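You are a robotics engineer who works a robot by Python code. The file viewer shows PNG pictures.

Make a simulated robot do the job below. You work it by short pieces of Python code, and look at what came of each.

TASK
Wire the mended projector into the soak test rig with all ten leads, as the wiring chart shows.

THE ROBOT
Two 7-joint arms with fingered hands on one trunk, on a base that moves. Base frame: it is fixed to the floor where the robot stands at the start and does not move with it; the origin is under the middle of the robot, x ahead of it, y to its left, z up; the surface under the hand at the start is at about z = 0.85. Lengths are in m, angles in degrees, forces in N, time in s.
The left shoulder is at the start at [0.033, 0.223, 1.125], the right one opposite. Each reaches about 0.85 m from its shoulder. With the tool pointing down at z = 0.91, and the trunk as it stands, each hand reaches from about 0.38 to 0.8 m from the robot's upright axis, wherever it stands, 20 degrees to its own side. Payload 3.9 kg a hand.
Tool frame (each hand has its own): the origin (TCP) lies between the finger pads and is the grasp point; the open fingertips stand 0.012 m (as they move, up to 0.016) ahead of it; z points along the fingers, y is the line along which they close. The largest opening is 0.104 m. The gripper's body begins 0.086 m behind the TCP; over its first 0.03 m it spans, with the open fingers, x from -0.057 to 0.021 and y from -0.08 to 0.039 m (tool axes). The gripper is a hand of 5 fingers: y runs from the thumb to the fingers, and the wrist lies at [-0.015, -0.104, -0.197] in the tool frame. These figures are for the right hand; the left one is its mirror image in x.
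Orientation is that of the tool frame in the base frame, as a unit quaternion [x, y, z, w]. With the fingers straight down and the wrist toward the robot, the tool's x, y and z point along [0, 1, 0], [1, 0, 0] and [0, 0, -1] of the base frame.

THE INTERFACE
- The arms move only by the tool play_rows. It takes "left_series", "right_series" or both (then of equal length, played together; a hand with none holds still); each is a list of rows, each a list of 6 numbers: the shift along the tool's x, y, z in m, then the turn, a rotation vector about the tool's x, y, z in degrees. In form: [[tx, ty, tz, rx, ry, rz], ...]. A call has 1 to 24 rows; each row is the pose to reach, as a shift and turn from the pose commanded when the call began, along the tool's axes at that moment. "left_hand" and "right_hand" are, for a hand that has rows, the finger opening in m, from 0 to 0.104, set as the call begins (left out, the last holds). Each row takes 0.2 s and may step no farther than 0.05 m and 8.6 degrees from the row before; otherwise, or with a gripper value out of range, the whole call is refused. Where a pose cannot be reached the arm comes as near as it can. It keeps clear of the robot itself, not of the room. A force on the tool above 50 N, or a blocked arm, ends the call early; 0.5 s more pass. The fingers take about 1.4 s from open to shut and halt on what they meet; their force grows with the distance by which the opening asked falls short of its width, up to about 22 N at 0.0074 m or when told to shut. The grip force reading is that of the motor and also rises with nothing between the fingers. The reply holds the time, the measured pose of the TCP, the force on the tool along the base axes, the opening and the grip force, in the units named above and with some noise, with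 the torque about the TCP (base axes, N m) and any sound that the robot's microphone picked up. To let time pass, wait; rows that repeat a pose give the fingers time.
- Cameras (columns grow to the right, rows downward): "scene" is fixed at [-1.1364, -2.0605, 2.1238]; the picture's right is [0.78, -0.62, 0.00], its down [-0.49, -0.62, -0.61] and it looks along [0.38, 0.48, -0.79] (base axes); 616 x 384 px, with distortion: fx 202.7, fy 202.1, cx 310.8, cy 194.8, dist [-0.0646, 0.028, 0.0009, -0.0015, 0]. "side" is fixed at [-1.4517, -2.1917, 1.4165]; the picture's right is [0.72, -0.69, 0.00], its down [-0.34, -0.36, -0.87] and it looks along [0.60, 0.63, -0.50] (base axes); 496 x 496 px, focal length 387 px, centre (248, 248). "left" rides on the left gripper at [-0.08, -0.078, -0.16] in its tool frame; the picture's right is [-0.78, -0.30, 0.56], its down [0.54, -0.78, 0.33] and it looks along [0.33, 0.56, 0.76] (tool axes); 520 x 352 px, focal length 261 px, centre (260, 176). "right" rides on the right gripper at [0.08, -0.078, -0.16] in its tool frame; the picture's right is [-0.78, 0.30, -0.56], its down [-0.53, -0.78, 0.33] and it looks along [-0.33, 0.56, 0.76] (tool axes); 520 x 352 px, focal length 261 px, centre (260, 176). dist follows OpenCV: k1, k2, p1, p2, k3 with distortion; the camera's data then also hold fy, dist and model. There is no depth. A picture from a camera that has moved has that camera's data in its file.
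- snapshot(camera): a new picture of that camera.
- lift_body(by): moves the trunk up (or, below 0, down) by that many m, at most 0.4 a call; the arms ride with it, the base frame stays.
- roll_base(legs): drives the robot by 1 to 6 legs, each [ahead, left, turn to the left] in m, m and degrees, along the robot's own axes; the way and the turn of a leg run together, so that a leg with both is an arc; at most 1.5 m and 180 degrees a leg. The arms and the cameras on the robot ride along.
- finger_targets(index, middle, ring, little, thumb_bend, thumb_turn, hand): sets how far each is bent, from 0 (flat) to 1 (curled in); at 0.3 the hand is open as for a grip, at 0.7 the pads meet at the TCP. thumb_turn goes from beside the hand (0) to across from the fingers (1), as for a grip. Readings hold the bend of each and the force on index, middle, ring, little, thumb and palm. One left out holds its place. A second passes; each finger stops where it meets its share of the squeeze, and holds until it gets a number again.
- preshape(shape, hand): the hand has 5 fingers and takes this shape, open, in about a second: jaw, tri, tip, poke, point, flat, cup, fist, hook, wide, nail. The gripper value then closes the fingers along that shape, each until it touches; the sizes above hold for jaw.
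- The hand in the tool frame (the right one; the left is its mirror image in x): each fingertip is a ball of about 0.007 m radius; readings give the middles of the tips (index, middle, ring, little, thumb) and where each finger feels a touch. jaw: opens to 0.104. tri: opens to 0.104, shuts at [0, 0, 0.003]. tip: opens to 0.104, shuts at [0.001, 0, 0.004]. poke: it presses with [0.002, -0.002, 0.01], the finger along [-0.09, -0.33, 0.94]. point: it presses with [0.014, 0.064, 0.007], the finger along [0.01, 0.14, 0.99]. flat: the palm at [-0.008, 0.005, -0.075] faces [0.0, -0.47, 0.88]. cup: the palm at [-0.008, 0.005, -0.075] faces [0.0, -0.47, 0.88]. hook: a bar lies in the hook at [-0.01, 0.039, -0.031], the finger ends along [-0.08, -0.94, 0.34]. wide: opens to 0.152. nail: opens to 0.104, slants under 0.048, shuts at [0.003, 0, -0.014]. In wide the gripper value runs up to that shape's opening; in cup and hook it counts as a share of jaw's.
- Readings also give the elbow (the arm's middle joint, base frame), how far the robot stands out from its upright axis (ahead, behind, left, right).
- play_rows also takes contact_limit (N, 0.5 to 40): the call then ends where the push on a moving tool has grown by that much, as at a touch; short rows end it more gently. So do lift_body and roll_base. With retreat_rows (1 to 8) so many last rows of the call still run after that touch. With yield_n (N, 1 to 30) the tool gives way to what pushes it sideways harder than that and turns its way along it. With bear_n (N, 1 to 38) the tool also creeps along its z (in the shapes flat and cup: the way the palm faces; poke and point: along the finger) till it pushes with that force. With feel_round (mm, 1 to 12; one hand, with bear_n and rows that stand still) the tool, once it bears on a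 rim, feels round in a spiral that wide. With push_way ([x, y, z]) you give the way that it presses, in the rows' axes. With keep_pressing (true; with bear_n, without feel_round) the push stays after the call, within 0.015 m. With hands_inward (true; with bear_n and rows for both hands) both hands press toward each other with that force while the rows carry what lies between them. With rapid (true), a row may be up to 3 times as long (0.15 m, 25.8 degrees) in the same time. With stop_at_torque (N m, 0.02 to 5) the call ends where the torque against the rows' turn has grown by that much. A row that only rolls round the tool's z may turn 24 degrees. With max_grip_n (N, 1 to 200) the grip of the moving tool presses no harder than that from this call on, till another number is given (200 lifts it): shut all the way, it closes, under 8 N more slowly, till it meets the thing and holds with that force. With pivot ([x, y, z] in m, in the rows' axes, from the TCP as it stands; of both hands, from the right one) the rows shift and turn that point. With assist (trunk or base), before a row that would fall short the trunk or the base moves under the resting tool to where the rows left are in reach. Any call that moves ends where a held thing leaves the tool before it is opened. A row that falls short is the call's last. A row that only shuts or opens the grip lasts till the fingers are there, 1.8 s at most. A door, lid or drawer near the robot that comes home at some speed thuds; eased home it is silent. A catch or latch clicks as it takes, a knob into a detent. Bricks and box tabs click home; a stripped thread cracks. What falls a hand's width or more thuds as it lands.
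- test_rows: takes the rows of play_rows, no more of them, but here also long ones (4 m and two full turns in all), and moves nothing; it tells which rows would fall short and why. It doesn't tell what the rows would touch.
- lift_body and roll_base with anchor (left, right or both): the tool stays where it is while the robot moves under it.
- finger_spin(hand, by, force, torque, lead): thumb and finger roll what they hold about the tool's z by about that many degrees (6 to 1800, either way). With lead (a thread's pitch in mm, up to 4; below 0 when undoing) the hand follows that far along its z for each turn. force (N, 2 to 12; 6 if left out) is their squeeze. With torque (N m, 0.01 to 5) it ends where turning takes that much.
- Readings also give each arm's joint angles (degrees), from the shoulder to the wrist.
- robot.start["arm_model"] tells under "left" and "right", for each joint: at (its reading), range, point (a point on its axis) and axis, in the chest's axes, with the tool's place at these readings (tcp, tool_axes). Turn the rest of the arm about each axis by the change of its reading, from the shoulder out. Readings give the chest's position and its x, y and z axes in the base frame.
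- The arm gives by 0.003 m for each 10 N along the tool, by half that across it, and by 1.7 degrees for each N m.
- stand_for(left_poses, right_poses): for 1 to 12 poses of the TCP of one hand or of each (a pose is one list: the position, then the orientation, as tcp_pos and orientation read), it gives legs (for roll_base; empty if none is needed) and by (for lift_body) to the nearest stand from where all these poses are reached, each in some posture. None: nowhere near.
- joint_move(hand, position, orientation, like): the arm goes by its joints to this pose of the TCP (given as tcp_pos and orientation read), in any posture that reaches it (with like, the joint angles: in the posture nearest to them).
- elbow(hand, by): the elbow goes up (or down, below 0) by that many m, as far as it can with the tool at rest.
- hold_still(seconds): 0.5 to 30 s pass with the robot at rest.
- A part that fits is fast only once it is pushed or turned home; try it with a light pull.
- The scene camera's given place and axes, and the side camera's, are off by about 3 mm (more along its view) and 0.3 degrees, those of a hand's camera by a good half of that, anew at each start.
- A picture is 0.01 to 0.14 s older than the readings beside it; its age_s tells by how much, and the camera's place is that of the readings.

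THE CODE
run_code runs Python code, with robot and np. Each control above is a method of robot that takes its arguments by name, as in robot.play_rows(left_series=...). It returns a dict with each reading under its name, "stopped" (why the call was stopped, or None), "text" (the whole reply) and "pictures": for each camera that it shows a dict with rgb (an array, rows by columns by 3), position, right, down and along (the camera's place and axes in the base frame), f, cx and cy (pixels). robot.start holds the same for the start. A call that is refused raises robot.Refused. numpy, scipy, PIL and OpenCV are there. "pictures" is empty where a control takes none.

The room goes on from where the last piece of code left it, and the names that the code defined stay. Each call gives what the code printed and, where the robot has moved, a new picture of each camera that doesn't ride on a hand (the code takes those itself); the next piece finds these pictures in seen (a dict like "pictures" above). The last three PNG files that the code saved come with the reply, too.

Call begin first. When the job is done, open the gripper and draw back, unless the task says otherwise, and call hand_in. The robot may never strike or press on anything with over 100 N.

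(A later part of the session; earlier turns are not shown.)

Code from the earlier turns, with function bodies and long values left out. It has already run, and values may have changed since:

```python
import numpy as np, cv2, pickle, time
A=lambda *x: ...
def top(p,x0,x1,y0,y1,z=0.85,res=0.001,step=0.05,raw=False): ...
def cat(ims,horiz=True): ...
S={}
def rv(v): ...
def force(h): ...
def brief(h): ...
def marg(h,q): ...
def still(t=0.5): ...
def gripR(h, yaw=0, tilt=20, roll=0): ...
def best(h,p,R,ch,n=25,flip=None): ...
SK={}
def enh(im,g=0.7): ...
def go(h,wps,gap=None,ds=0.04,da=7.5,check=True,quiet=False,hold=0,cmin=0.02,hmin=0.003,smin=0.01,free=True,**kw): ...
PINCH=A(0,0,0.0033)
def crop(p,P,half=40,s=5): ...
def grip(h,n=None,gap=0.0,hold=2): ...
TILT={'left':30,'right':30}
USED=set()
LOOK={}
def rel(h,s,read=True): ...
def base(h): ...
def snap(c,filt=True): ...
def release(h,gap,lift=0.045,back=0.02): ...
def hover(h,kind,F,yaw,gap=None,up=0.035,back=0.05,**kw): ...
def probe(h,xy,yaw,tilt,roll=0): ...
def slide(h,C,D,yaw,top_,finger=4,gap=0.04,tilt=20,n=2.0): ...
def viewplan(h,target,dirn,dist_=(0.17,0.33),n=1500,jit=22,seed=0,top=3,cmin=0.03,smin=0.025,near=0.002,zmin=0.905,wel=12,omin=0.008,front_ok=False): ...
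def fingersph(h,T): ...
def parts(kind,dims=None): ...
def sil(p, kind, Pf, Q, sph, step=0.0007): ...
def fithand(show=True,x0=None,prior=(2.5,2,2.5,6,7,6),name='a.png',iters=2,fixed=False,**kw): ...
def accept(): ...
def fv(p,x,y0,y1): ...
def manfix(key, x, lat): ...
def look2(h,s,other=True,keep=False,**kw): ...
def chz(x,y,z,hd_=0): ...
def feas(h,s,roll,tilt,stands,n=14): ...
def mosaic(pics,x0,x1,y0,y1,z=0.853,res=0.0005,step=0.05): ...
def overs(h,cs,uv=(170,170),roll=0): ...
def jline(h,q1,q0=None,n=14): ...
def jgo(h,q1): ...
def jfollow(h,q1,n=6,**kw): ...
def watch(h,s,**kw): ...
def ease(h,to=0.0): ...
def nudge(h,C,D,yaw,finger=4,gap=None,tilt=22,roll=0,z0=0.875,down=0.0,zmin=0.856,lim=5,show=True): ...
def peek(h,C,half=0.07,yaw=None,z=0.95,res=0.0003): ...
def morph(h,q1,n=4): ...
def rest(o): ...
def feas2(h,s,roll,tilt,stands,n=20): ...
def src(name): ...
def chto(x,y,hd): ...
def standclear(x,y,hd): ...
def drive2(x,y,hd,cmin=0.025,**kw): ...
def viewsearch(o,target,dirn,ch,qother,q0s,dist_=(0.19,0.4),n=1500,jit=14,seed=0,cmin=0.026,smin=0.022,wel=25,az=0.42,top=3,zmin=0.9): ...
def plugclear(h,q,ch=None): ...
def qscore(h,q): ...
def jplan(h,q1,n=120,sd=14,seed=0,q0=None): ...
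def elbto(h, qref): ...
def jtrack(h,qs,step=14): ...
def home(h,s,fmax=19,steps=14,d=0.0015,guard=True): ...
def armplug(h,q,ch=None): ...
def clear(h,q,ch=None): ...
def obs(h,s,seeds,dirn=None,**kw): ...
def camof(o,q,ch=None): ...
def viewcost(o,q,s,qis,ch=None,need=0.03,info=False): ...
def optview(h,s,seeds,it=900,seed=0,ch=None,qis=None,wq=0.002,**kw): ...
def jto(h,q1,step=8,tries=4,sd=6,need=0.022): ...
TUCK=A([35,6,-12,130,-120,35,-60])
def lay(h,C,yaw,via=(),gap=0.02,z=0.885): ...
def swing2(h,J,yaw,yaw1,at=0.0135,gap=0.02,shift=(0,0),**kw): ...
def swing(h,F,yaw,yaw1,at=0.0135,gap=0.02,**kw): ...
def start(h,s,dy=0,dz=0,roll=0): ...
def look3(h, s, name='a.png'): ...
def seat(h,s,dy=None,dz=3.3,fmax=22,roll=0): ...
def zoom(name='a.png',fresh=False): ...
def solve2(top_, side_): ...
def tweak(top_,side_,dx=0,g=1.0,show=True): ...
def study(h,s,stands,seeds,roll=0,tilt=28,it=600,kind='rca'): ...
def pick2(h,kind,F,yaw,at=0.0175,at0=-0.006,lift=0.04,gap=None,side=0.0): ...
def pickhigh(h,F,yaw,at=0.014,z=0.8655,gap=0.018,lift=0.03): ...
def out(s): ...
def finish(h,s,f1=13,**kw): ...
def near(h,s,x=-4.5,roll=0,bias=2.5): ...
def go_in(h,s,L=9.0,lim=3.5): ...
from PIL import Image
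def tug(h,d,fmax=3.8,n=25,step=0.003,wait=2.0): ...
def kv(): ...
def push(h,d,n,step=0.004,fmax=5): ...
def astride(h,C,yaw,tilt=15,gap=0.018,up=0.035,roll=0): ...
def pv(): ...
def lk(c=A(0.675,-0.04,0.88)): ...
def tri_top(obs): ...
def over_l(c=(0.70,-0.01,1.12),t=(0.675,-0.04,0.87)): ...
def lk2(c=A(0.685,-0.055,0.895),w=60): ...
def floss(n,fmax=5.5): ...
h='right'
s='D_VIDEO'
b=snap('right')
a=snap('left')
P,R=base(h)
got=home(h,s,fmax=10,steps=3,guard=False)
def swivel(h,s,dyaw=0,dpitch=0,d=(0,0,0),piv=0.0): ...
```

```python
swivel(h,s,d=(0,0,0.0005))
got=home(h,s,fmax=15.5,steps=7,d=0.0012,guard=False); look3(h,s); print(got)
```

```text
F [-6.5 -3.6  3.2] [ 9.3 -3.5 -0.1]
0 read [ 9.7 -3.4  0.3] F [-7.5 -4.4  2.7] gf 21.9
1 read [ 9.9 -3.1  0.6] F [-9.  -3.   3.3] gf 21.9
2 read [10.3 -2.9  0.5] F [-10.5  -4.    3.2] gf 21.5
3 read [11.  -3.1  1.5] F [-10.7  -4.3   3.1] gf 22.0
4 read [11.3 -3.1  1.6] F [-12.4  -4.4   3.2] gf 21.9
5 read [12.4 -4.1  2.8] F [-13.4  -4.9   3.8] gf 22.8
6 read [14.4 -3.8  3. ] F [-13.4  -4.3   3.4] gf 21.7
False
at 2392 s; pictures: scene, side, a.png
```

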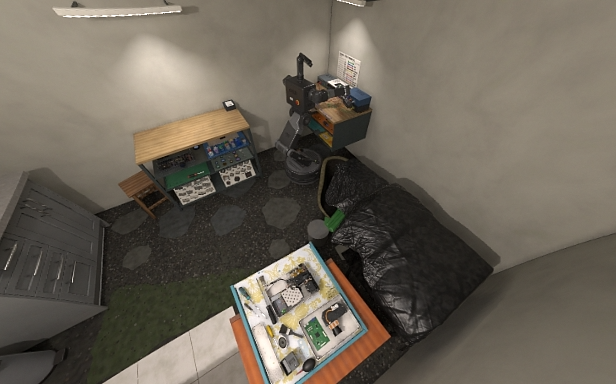

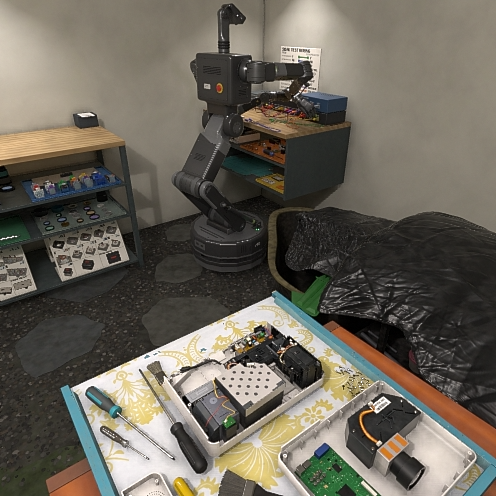

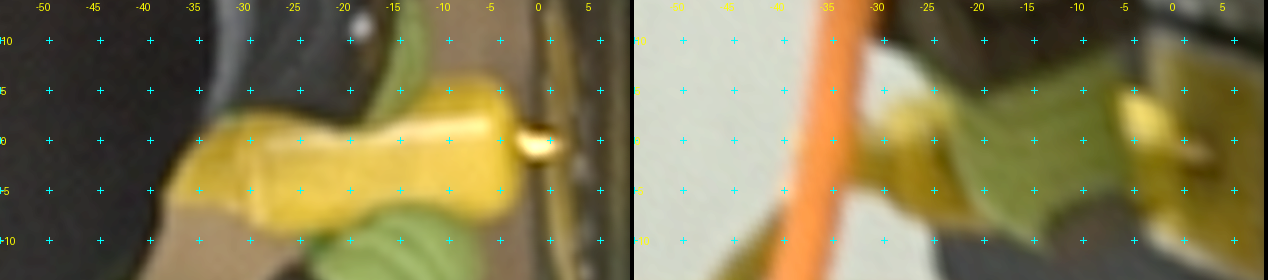

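```python
swivel(h,s,d=(-0.003,0,0)); swivel(h,s,d=(-0.002,0,0)); look3(h,s,'b.png')
P,R=base(h); t=A(S['right_fingertips']); c=(t[0]+t[4])/2; print(c)
grip(h,8)
Cw=P+R@A(c[0],0,c[2]); ax=R[:,1]
R2=rv(ax*12)@R; print('tilt',np.degrees(np.arctan2(R2[0,2],-R2[2,2])))
```

```text
F [-9.1 -3.6  3.4] [13.9 -3.8  2.5]
F [-6.3 -3.4  2.9] [12.6 -3.6  2.5]
[-0.0037  0.0004  0.0034]
right tcp [ 0.7174 -0.5201  0.8914] F [-5.1 -1.2  2.3] gap 0.0001 gf 8.2 ff [13.1, 0.0, 0.0, 0.1, 11.3, 0.0] elb [ 0.49 -0.62  1.18] q [90.1, 14.4, -119.4, 72.0, -116.1, 98.0, 8.5] stop: None
tilt 46.91458527255976
at 2395 s; pictures: scene, side, b.png
```

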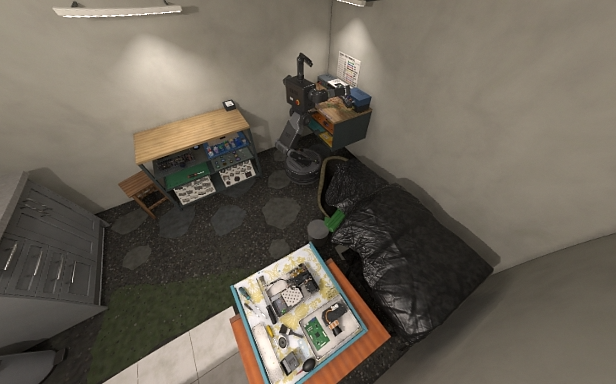

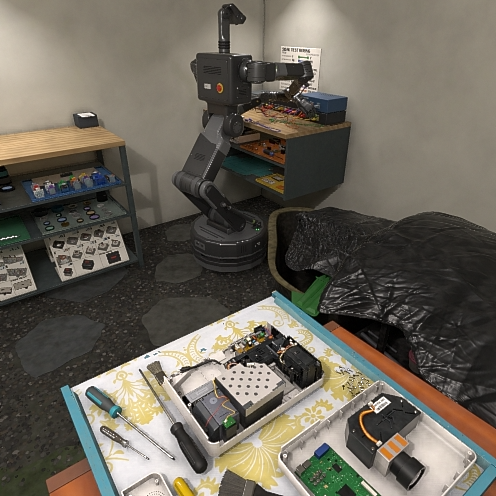

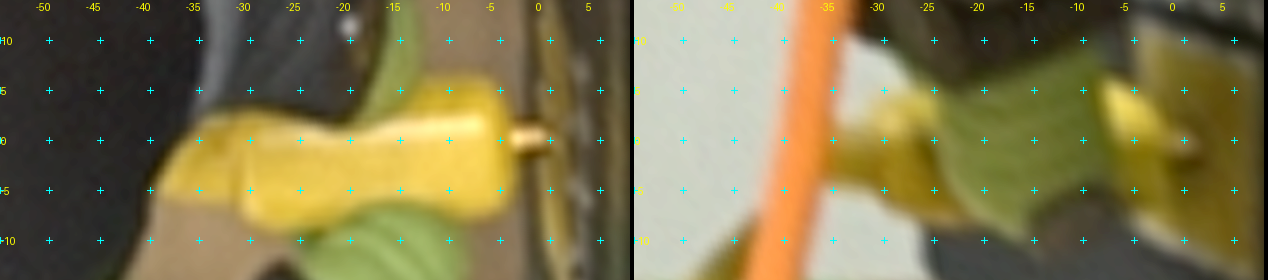

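```python
for k in range(3):
    P,R=base(h); Cw=P+R@A(c[0],0,c[2]); Q=rv(R[:,1]*4)
    go(h,(Cw+Q@(P-Cw),Q@R),check=(k==0),cmin=0.005,hmin=-0.01,free=False,quiet=True,hold=2,da=2); print(force(h).round(1))
brief(h); look3(h,s); print(S['right_fingertips'][0],S['right_fingertips'][4])
b=snap('right'); enh(crop(b,SK[s]+A(-0.03,0,0.02),100,3),0.7).save('b.png')
```

```text
[-4.  -2.1  3.6]
[-2.8 -3.   2.6]
[-2.7 -1.7  1.2]
right tcp [ 0.7159 -0.5203  0.891 ] F [-2.7 -1.7  1.2] gap 0.0001 gf 7.7 ff [12.5, 0.0, 0.0, 0.0, 11.4, 0.0] elb [ 0.49 -0.61  1.18] q [88.9, 13.1, -123.1, 75.9, -123.7, 99.7, 21.2] stop: None
[0.0014, 0.0105, 0.0051] [-0.007, -0.0095, 0.0031]
at 2397 s; pictures: scene, side, a.png, b.png
```

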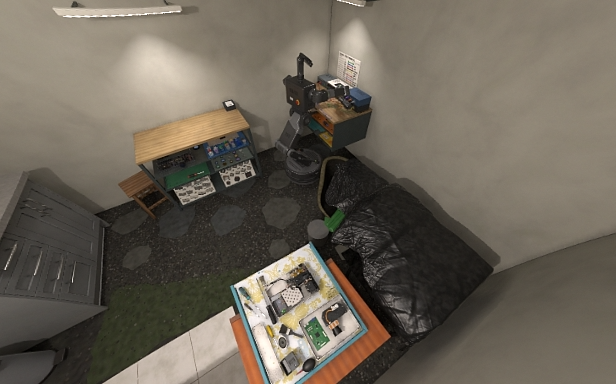

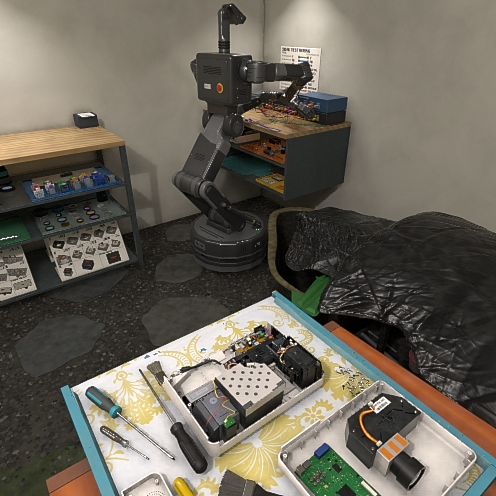

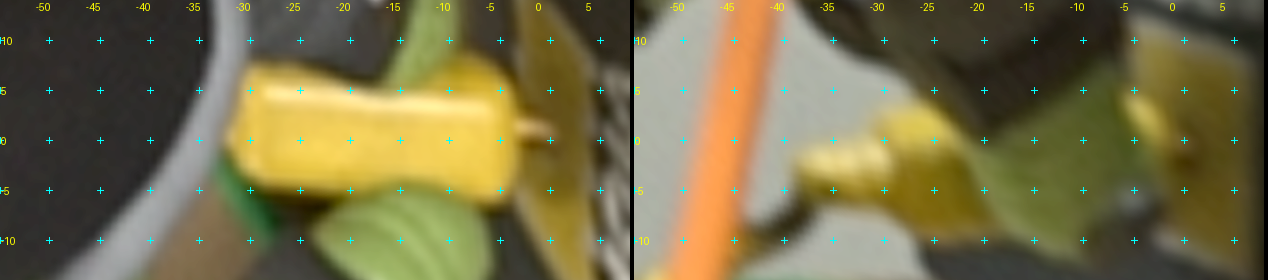

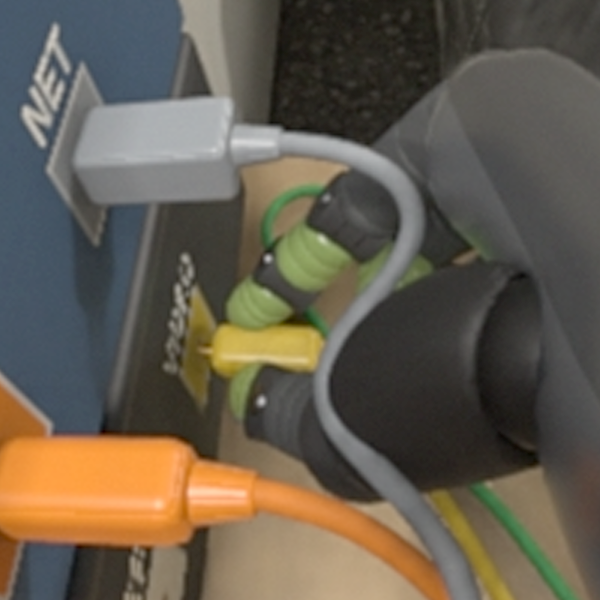

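```python
swivel(h,s,d=(0,0,0.0008)); grip(h,22)
got=home(h,s,fmax=16,steps=7,d=0.0013,guard=False); look3(h,s); print(got)
```

```text
F [-3.5 -1.   1.4] [13.2 -2.7  7.8]
right tcp [ 0.7165 -0.519   0.8907] F [-3.5 -2.7  1.7] gap 0.0001 gf 22.0 ff [25.2, 0.0, 0.1, 0.0, 22.4, 0.0] elb [ 0.49 -0.62  1.18] q [88.8, 13.0, -123.0, 75.7, -123.7, 99.7, 21.1] stop: None
0 read [13.8 -1.5  7.8] F [-3.7 -3.2  2.2] gf 22.5
1 read [13.8 -2.7  9.4] F [-5.3 -2.9  1.8] gf 22.0
2 read [14.  -2.8  9.2] F [-7.6 -3.9  2.6] gf 22.0
3 read [14.3 -2.9  9.3] F [-8.3 -4.   3.7] gf 21.5
4 read [15.7 -3.4  9.8] F [-11.2  -3.9   3.1] gf 22.0
5 read [16.2 -3.6 10.1] F [-11.9  -3.7   4. ] gf 21.9
6 read [16.  -3.8  9.4] F [-13.1  -3.1   4.9] gf 22.1
False
at 2404 s; pictures: scene, side, a.png
```

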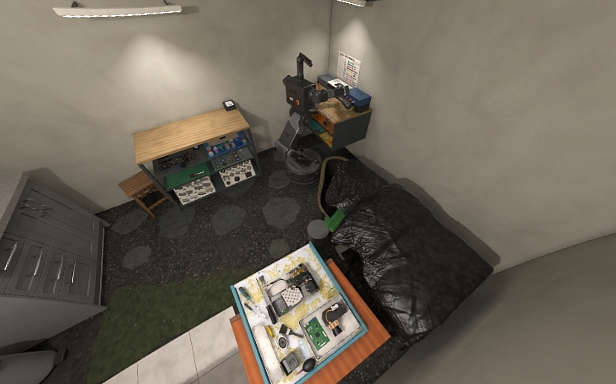

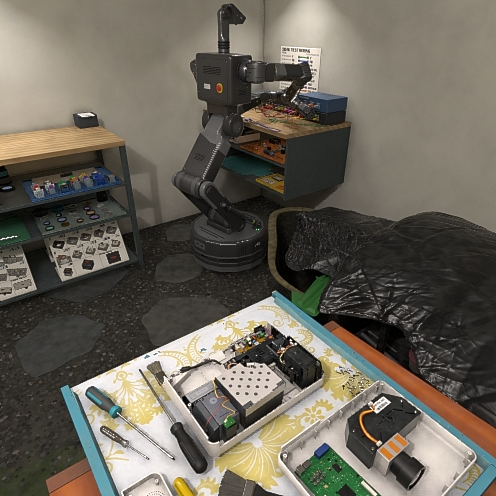

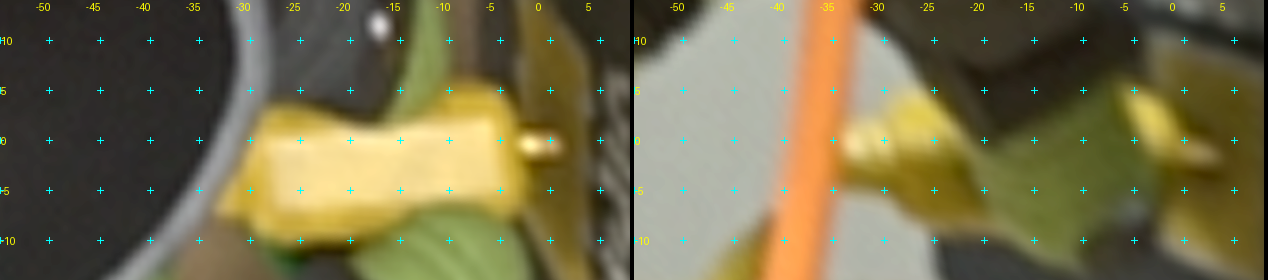

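```python
for i in range(5):
    F=force(h)
    if -F[0]<3.5: break
    swivel(h,s,d=(-min(0.003,(-F[0]-2.5)*0.0005),0,0))
grip(h,7); swivel(h,s,d=(-0.0008,0,0))
grip(h,None,gap=0.015,hold=3); still(); print(force(h).round(1),S['right_fingertips'][0],S['right_fingertips'][4]); look3(h,s)
```

```text
F [-8.9 -4.2  3.9] [15.6 -3.8  9.4]
F [-5.  -3.5  3.5] [14.5 -1.8  8.7]
F [-2.5 -2.3  2.8] [14.1 -1.9  8.8]
right tcp [ 0.7175 -0.5195  0.891 ] F [-3.2 -1.1  1.8] gap 0.0001 gf 7.5 ff [14.9, 0.0, 0.1, 0.0, 12.5, 0.1] elb [ 0.49 -0.62  1.18] q [88.9, 13.0, -123.0, 75.5, -123.7, 99.6, 20.9] stop: None
F [-4.3 -1.9  1.3] [14.5 -1.4  7.4]
right tcp [ 0.7169 -0.5205  0.8908] F [-1.1  0.1 -0.3] gap 0.0171 gf 0.0 ff [0.0, 0.1, 0.0, 0.0, 0.6, 0.0] elb [ 0.49 -0.62  1.18] q [88.9, 13.2, -123.0, 75.9, -123.9, 99.6, 21.2] stop: None
[-1.4 -0.7  1. ] [0.0, 0.015, 0.0033] [0.0005, -0.0164, 0.0028]
at 2410 s; pictures: scene, side, a.png
```

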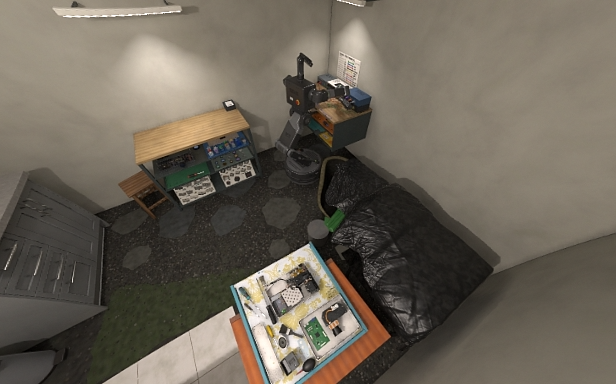

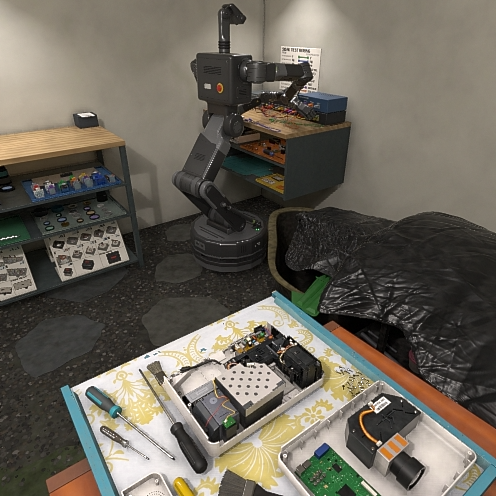

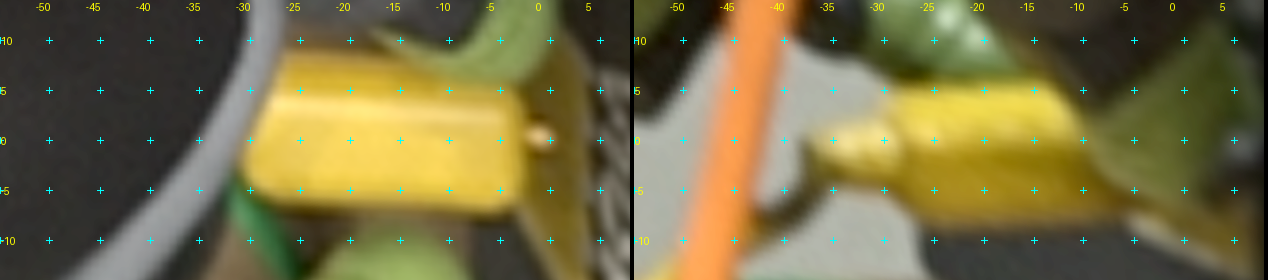

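```python
swivel(h,s,d=(-0.004,0,-0.001)); swivel(h,s,d=(-0.004,0,-0.0015)); look3(h,s,'b.png')
grip(h,6); grip(h,22); print(S['right_fingertips'][0],S['right_fingertips'][4]); look3(h,s)
```

```text
F [-0.4 -0.6  0.2] [11.9  0.7  6.6]
F [-1.   0.2 -0.7] [ 8.3 -0.7  4.5]
right tcp [ 0.7111 -0.5183  0.8876] F [-0.4  0.5 -0.2] gap 0.0082 gf 6.2 ff [5.4, 0.0, 0.0, 0.0, 5.3, 0.0] elb [ 0.49 -0.62  1.18] q [88.7, 13.3, -123.1, 77.2, -123.9, 100.3, 22.4] stop: None
right tcp [ 0.7115 -0.5182  0.8878] F [ 0.4 -0.1  0.9] gap 0.0062 gf 22.1 ff [20.2, 0.1, 0.0, 0.0, 20.1, 0.0] elb [ 0.49 -0.62  1.18] q [88.7, 13.3, -123.1, 77.2, -123.9, 100.2, 22.4] stop: None
[0.0008, 0.0111, 0.004] [-0.0014, -0.0104, 0.0031]
at 2414 s; pictures: scene, side, b.png, a.png
```

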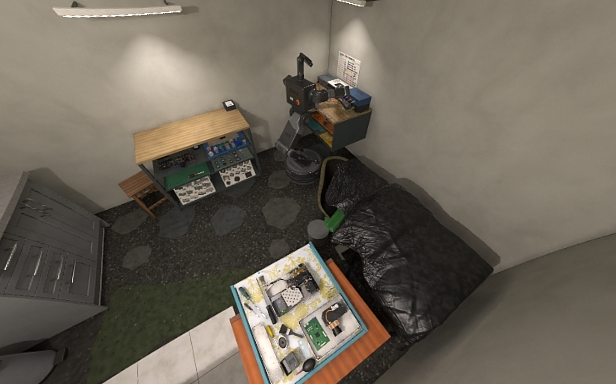

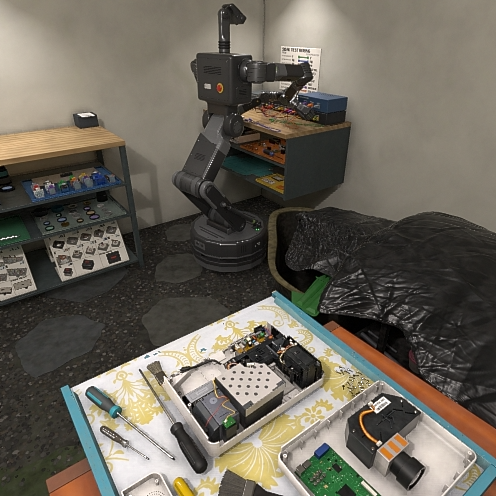

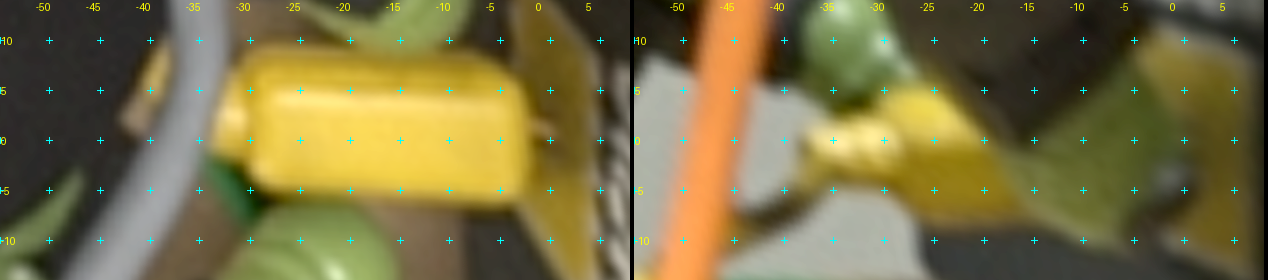

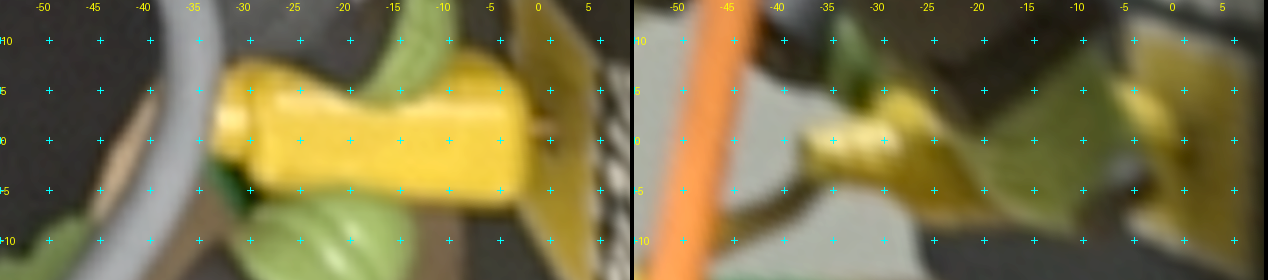

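```python
got=home(h,s,fmax=16,steps=9,d=0.0014,guard=False); look3(h,s); print(got,S['right_fingertips'][0],S['right_fingertips'][4])
```

```text
0 read [ 8.8 -0.5  4.5] F [-1.7  0.1  0.6] gf 21.6
1 read [ 8.7 -1.   4.9] F [-4.2  0.8  1.3] gf 22.5
2 read [ 9.2 -1.   4.9] F [-6.2 -0.2  0.8] gf 22.0
3 read [10.  -1.   5.6] F [-6.2  0.8  0.3] gf 21.8
4 read [10.4 -0.4  5.5] F [-8.  -0.6  0.9] gf 22.1
  >> heard: snap
5 read [12.  -1.1  5.4] F [-8.4 -0.2  1.7] gf 21.6
6 read [12.9 -0.8  5.5] F [-10.2  -0.3   1.2] gf 22.0
True [0.0008, 0.0111, 0.004] [-0.0023, -0.0098, 0.0022]
at 2419 s; pictures: scene, side, a.png
```

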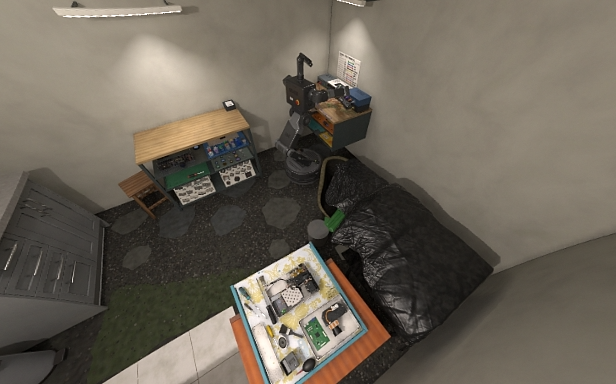

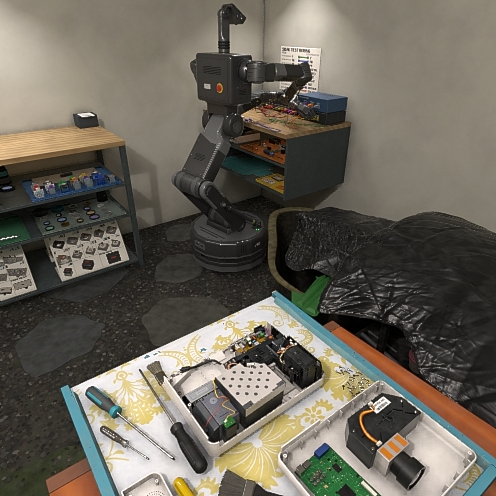

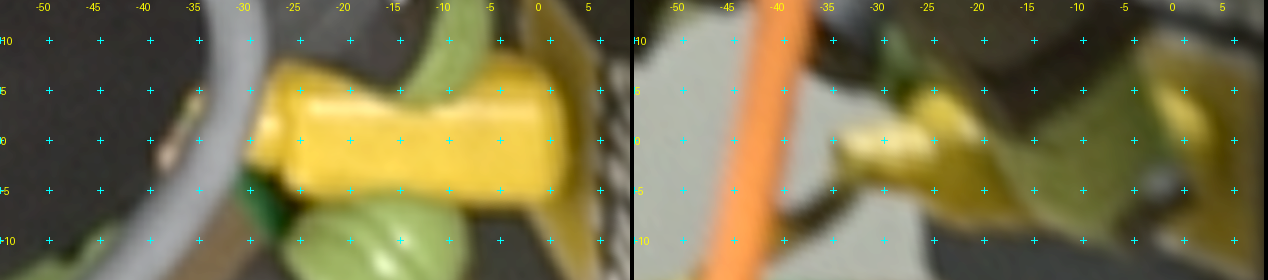

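```python
USED.add(s); print(out(s)); release(h,0.019,lift=0.022,back=0.03)
P,R=base(h); go(h,[(P+A(-0.05,0,0.01),R),(P+A(-0.10,0,0.05),R)],ds=0.008,contact_limit=4,check=False); still()
look3(h,s); b=snap(h); Image.fromarray(b['rgb']).resize((1040,704),Image.BICUBIC).save('b.png')
```

```text
{'lift': 0.024, 'back': 0.06}
eased [0.3 0.7 0.5]
right tcp [ 0.7148 -0.519   0.8883] F [-0.8 -0.8  0.4] gap 0.0205 gf 0.0 ff [0.1, 0.1, 0.0, 0.1, 0.1, 0.0] elb [ 0.49 -0.62  1.17] q [88.6, 13.1, -123.1, 76.3, -124.0, 99.8, 21.8] stop: None
right tcp [ 0.6838 -0.5196  0.9097] F [-0.3 -0.8 -0.5] gap 0.018 gf 0.0 ff [0.0, 0.0, 0.0, 0.0, 0.0, 0.0] elb [ 0.49 -0.63  1.19] q [91.5, 15.7, -122.1, 86.1, -122.4, 104.7, 26.0] stop: None
right tcp [ 0.5845 -0.5185  0.9598] F [ 0.  -0.2 -0.2] gap 0.018 gf 0.1 ff [0.1, 0.0, 0.1, 0.1, 0.0, 0.0] elb [ 0.49 -0.63  1.25] q [101.7, 16.0, -124.5, 110.0, -108.5, 111.9, 43.7] stop: None
at 2431 s; pictures: scene, side, a.png, b.png
```

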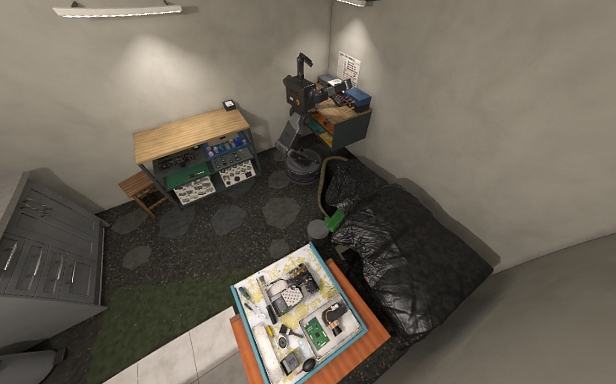

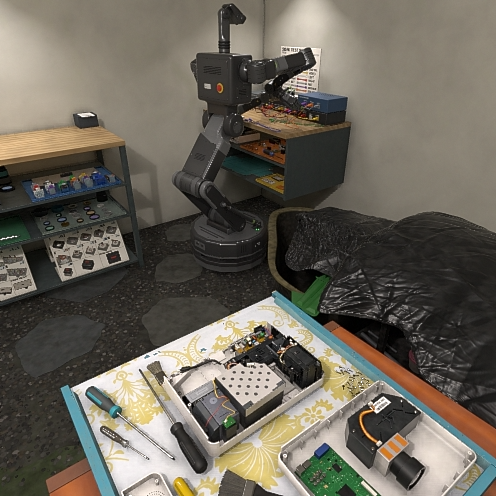

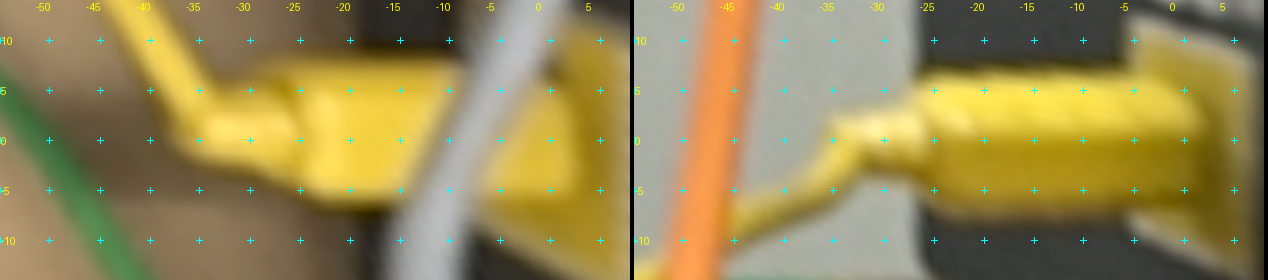

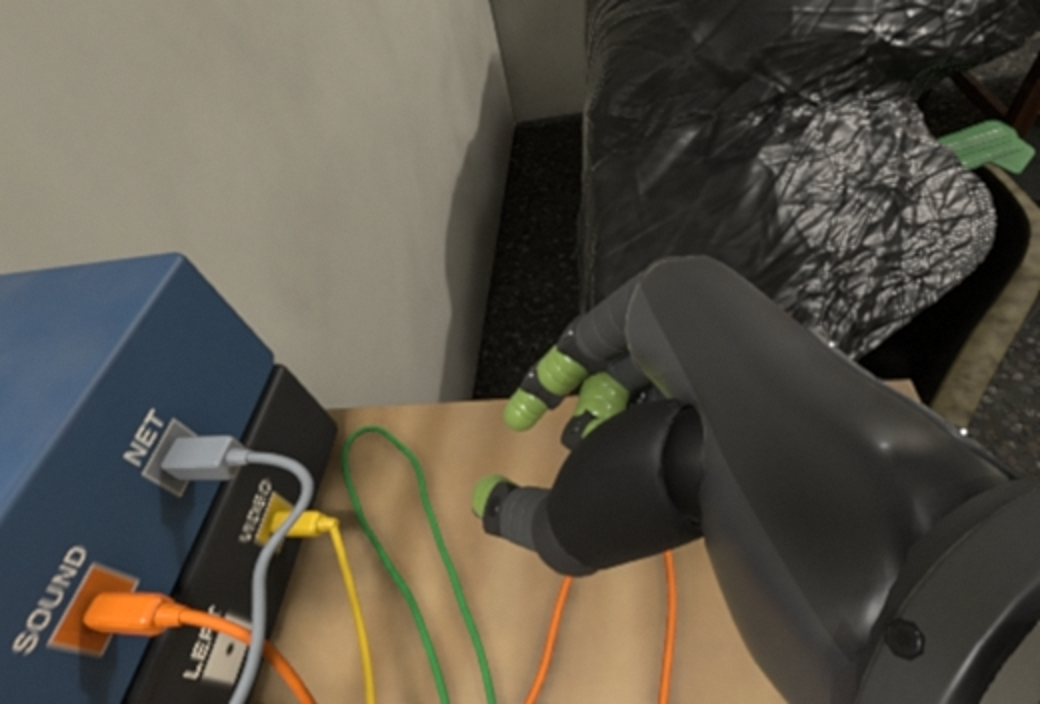

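```python
jto('left',TUCK,step=10)
go('right',(A(0.55,-0.48,1.02),gripR('right',30,25)),quiet=True)
drive2(0.02,-0.25,5)
pr=overs('right',[(0.56,-0.47,1.15),(0.56,-0.30,1.14),(0.55,-0.12,1.14),(0.44,-0.35,1.14),(0.46,-0.10,1.14)]); print(len(pr))
mosaic(pr,0.37,0.80,-0.63,0.10,res=0.0005,z=0.856).save('a.png')
```

```text
via [  29.    2.  -17.  110. -141.   26.  -16.] score 0.036 cap 0.028
left tcp [ 0.4852 -0.2923  1.3749] F [-0.6 -0.5 -0.6] gap 0.0139 gf 0.1 ff [0.0, 0.0, 0.0, 0.0, 0.0, 0.0] elb [ 0.28 -0.09  0.95] q [36.2, 9.1, -14.0, 130.1, -121.8, 32.4, -56.4] stop: None
   left clear 0.109 tcp [ 0.403 -0.172  1.376] elb [0.21 0.04 0.95]
   right clear 0.161 tcp [ 0.452 -0.367  1.021] elb [ 0.33 -0.57  1.35]
base [ 0.0224 -0.2522  4.65  ] None [0.445, 0.357, 0.33, 0.427]
5
at 2465 s; pictures: scene, side, a.png
```

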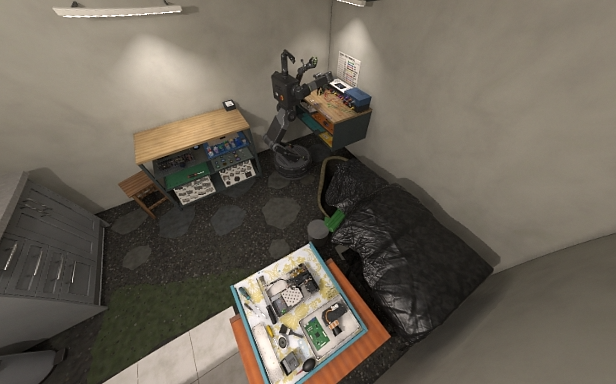

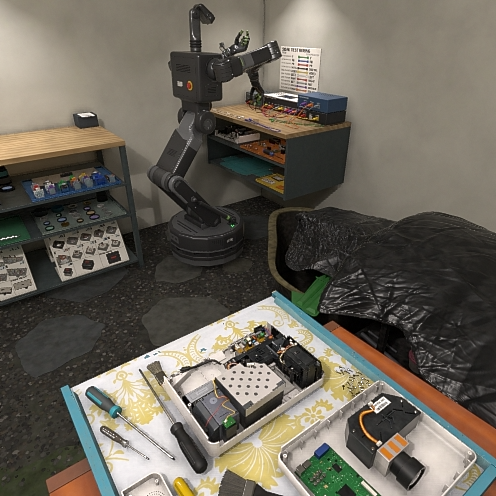

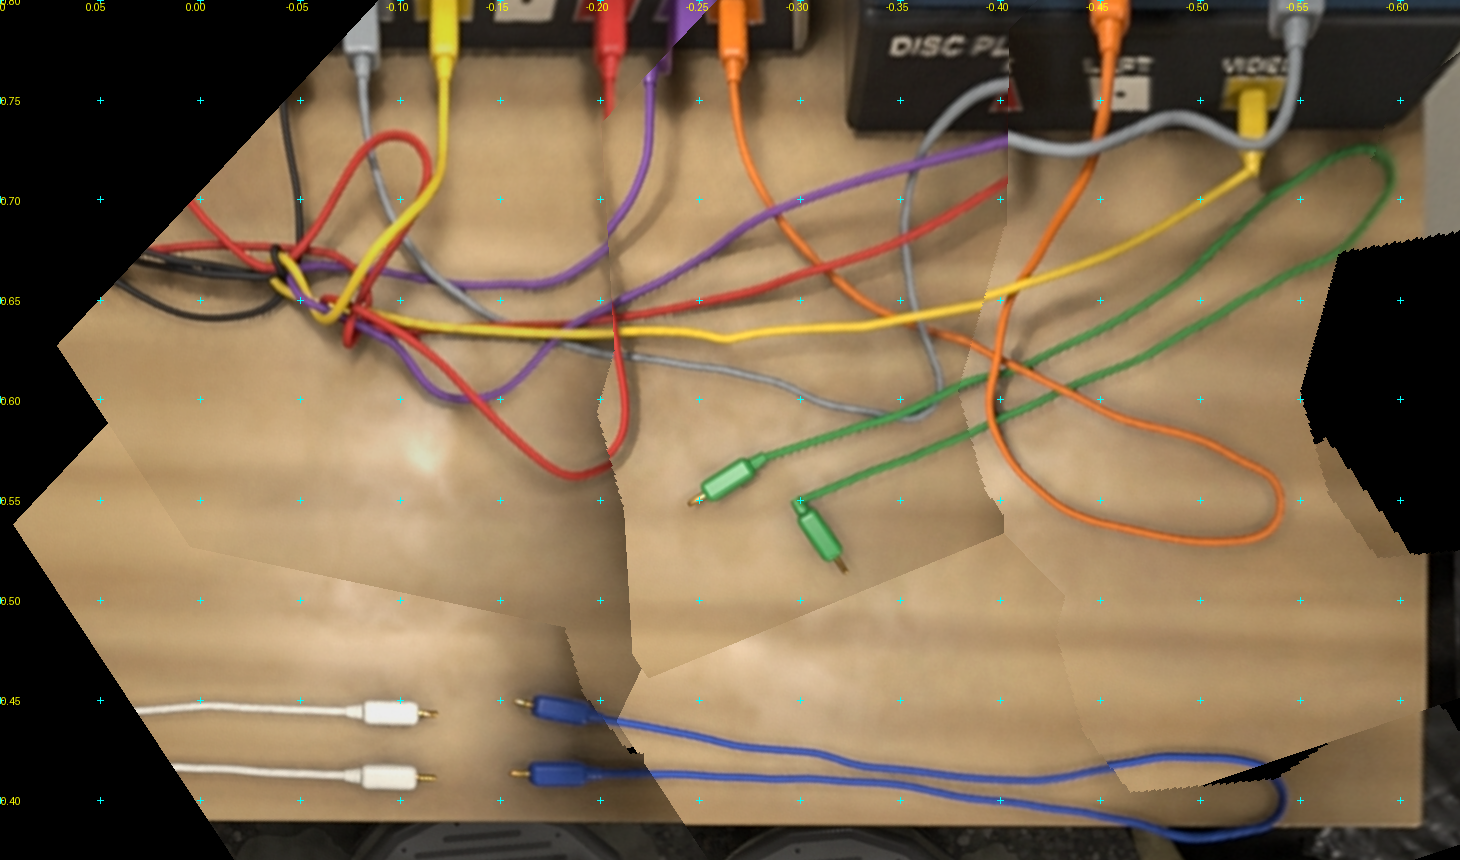

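```python
h='right'
keys={'G1':((0.56,-0.266),112),'B1':((0.444,-0.18),87),'B2':((0.413,-0.18),90),'L1':((0.58,0.17),80),'L2':((0.52,0.17),80),'loop':((0.41,-0.50),20)}
for st in [(0.0,-0.125,1.196,15),(0.0,-0.16,1.196,20),(0.03,-0.14,1.196,20),(0.0,-0.20,1.196,25),(0.0,-0.10,1.196,10)]:
    o=[]
    for k,(p,yw) in keys.items():
        ch=chz(*st); qs=[q for q in best(h,A(p[0],p[1],0.865),gripR(h,yw,18),ch,8,1) if q[5]>0]; qs.sort(key=lambda q:-marg(h,q))
        o.append((k,round(marg(h,qs[0])) if qs else None, int(qs[0][3]) if qs else None))
    print(st,o)
```

```text
(0.0, -0.125, 1.196, 15) [('G1', 34, 99), ('B1', 6, 129), ('B2', 3, 134), ('L1', 8, 38), ('L2', 13, 57), ('loop', 9, 133)]
(0.0, -0.16, 1.196, 20) [('G1', 36, 103), ('B1', 5, 130), ('B2', 3, 135), ('L1', 7, 31), ('L2', 12, 51), ('loop', 6, 138)]
(0.03, -0.14, 1.196, 20) [('G1', 34, 110), ('B1', None, None), ('B2', None, None), ('L1', 15, 51), ('L2', 17, 65), ('loop', None, None)]
(0.0, -0.2, 1.196, 25) [('G1', 36, 107), ('B1', 5, 130), ('B2', 3, 134), ('L1', None, None), ('L2', 10, 43), ('loop', None, None)]
(0.0, -0.1, 1.196, 10) [('G1', 22, 94), ('B1', 8, 126), ('B2', 6, 131), ('L1', 6, 39), ('L2', 12, 59), ('loop', 11, 129)]
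at 2465 s; pictures: none, as the robot has not moved
```

```python
def sweep(h,pts,yaw,tilt=15,gap=0.004,z0=0.875,lim=4,lift=0.04):
    # fingertips (nearly shut) land at pts[0] and are drawn along the bench through the other points
    R=gripR(h,yaw,tilt); P=A(pts[0][0],pts[0][1],z0)-R@PINCH
    go(h,[(P+A(0,0,0.04),R),(P,R)],gap=gap,quiet=True,ds=0.025); still()
    go(h,(P-A(0,0,z0-0.855),R),ds=0.001,contact_limit=2,check=False,quiet=True); z=base(h)[0][2]+0.0005; c1=snap(h); print('z',round(z,4))
    w=[(A(p[0]-(R@PINCH)[0],p[1]-(R@PINCH)[1],z),R) for p in pts[1:]]
    go(h,w,ds=0.003,check=False,contact_limit=lim,quiet=True); c2=snap(h)
    go(h,(base(h)[0]+A(0,0,lift),R),ds=0.008,quiet=True)
    return cat([crop(c,c['T'][0],90,3) for c in (c1,c2)])
im=sweep('right',[(0.402,-0.512),(0.462,-0.52)],0); im.save('b.png')
pr=overs('right',[(0.44,-0.42,1.14)]); enh(top(pr[0],0.37,0.58,-0.62,-0.25,z=0.853,res=0.0004,step=0.05),0.8).save('a.png')
```

```text
>> stopped in row 18 (right hand): the force on the tool changed by as much as was asked; the commanded pose now lies on the row's line, as far along as the tool got
right tcp [ 0.4002 -0.5114  0.8637] F [ 0.2 -0.1  0.1] gap 0.0025 gf 0.2 ff [0.0, 0.0, 0.0, 0.1, 0.5, 0.1] elb [ 0.32 -0.66  1.22] q [98.0, 43.4, -131.4, 125.9, -120.6, 95.5, 8.9] stop: stopped in row 18 (right hand): the force on the tool changed by as much as was asked; the commanded pose now lies on the row's line, as far along as the tool got
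z 0.8642
at 2484 s; pictures: scene, side, b.png, a.png
```

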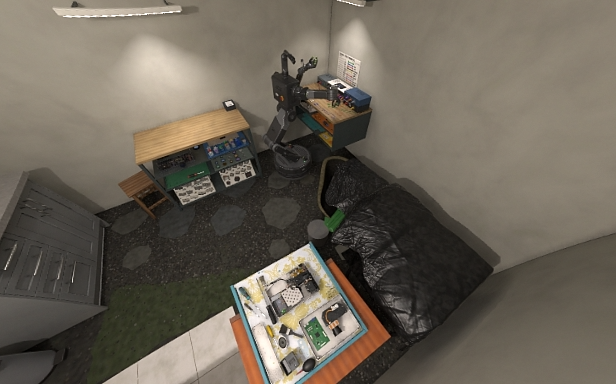

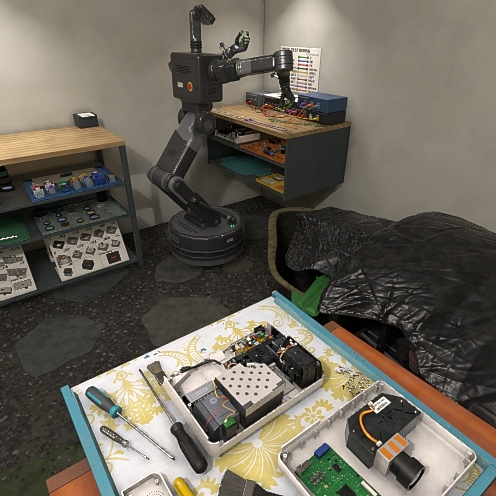

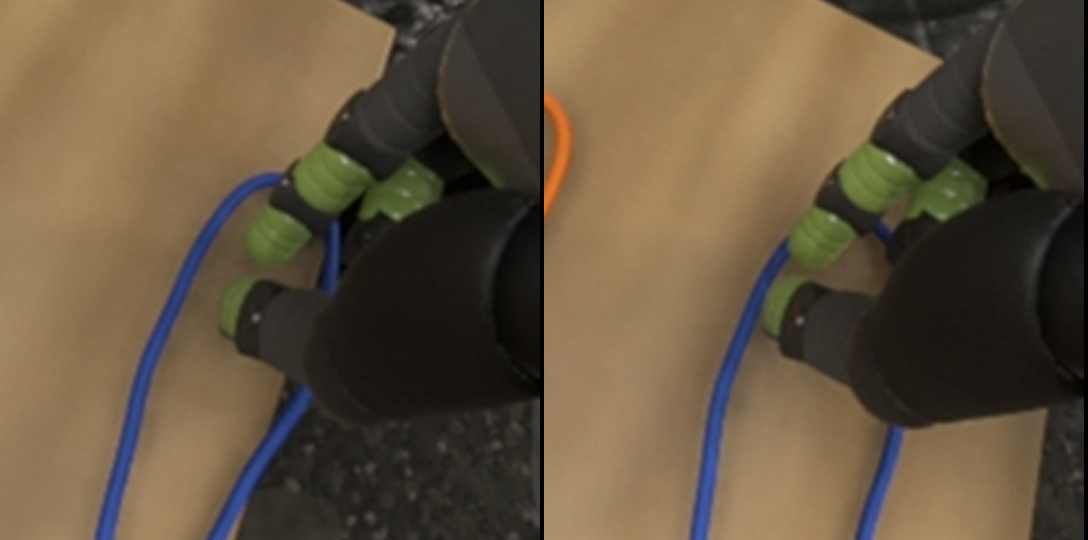

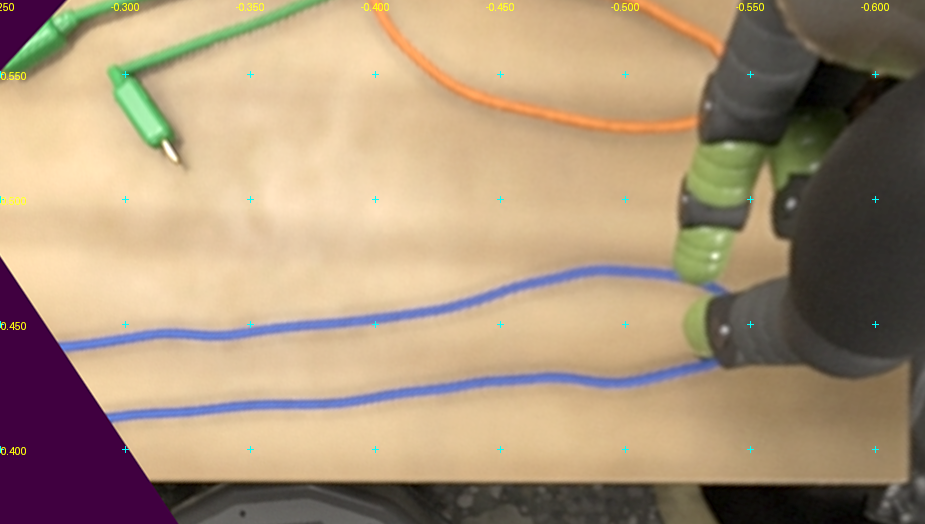

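```python
im=sweep('right',[(0.532,-0.337),(0.52,-0.322),(0.514,-0.307),(0.513,-0.290),(0.516,-0.280)],85); im.save('b.png')
pr=overs('right',[(0.52,-0.29,1.13)]); enh(top(pr[0],0.46,0.63,-0.40,-0.19,z=0.856,res=0.0003,step=0.02),0.8).save('a.png')
```

```text
>> stopped in row 18 (right hand): the force on the tool changed by as much as was asked; the commanded pose now lies on the row's line, as far along as the tool got
right tcp [ 0.5309 -0.3379  0.862 ] F [0.1 0.2 0.9] gap 0.0043 gf 0.1 ff [0.1, 0.0, 0.0, 0.0, 0.6, 0.0] elb [ 0.33 -0.65  1.19] q [90.6, 40.9, -118.0, 108.1, -145.5, 51.7, -69.9] stop: stopped in row 18 (right hand): the force on the tool changed by as much as was asked; the commanded pose now lies on the row's line, as far along as the tool got
z 0.8625
at 2500 s; pictures: scene, side, b.png, a.png
```

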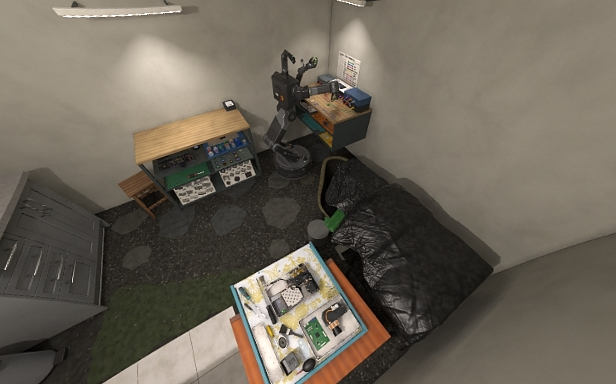

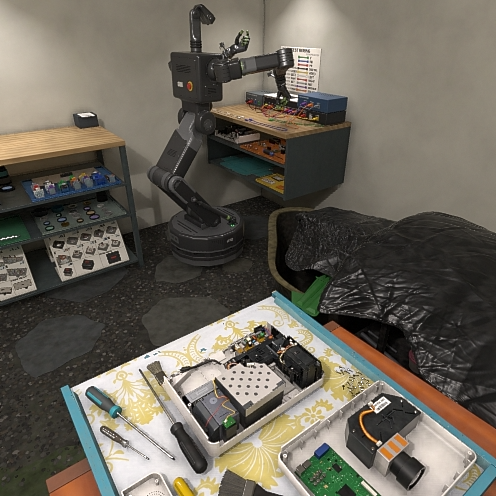

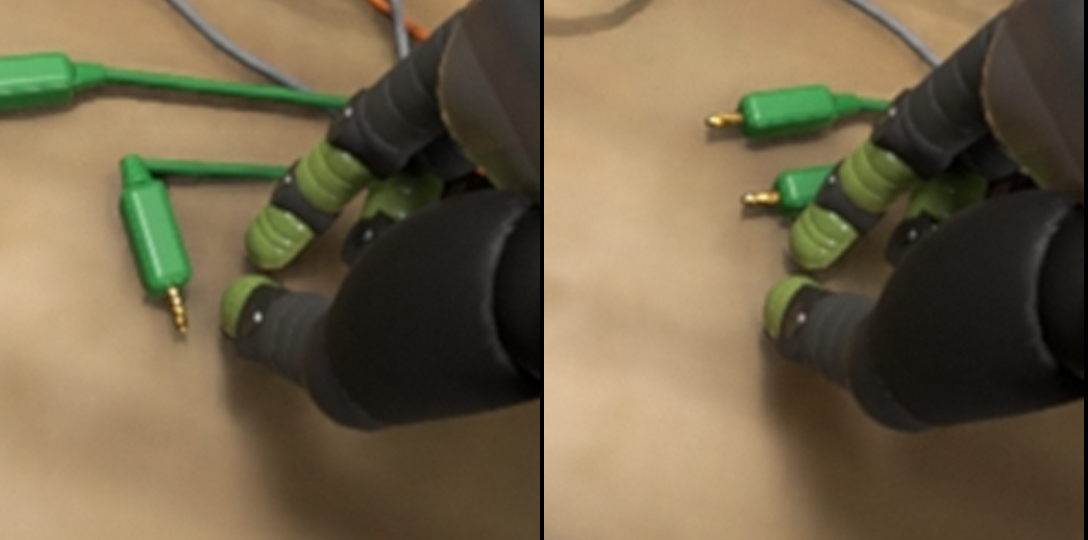

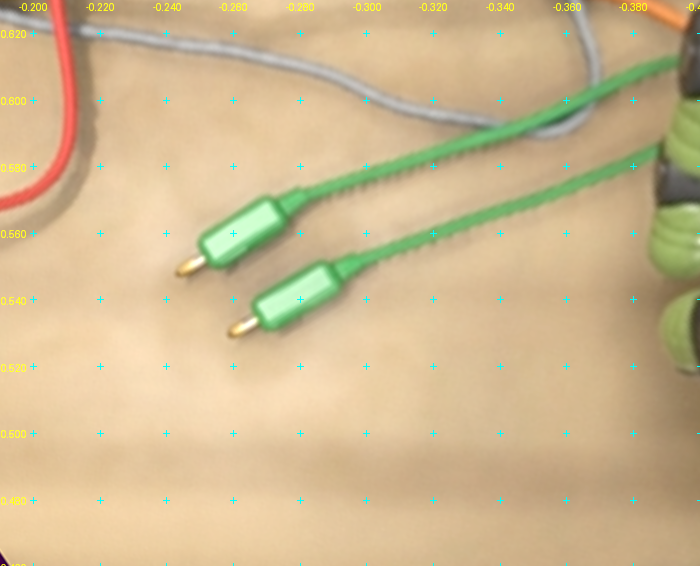

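```python
go('right',(A(0.46,-0.50,1.0),gripR('right',70,20)),quiet=True)
drive2(0.035,-0.14,20); h='right'; TILT[h]=18
go(h,(A(0.54,-0.29,0.96),gripR(h,105,18)),quiet=True)
F,yaw,im=hover(h,'rca',A(0.535,-0.268),112,gap=0.018,back=0.045); brief(h); im.save('a.png')
```

```text
left clear 0.091 tcp [0.381 0.037 1.376] elb [0.14 0.19 0.95]
   right clear 0.141 tcp [ 0.52  -0.263  1.001] elb [ 0.3  -0.62  1.22]
base [ 0.0316 -0.1393 20.15  ] None [0.448, 0.358, 0.331, 0.615]
right tcp [ 0.5521 -0.3082  0.8971] F [ 0.2 -0.2  0.2] gap 0.0174 gf 0.0 ff [0.0, 0.1, 0.0, 0.0, 0.0, 0.1] elb [ 0.29 -0.62  1.2 ] q [100.2, 82.4, -122.8, 112.1, -108.5, 27.2, -137.0] stop: None
  plug front [ 0.5348 -0.2688  0.8561] yaw 119.2 score 192 []
right tcp [ 0.552  -0.3083  0.897 ] F [-1.1  0.2  0.6] gap 0.0174 gf 0.1 ff [0.0, 0.0, 0.0, 0.1, 0.1, 0.0] elb [ 0.29 -0.62  1.2 ] q [100.2, 82.4, -122.8, 112.1, -108.5, 27.2, -137.0] stop: None
at 2507 s; pictures: scene, side, a.png
```

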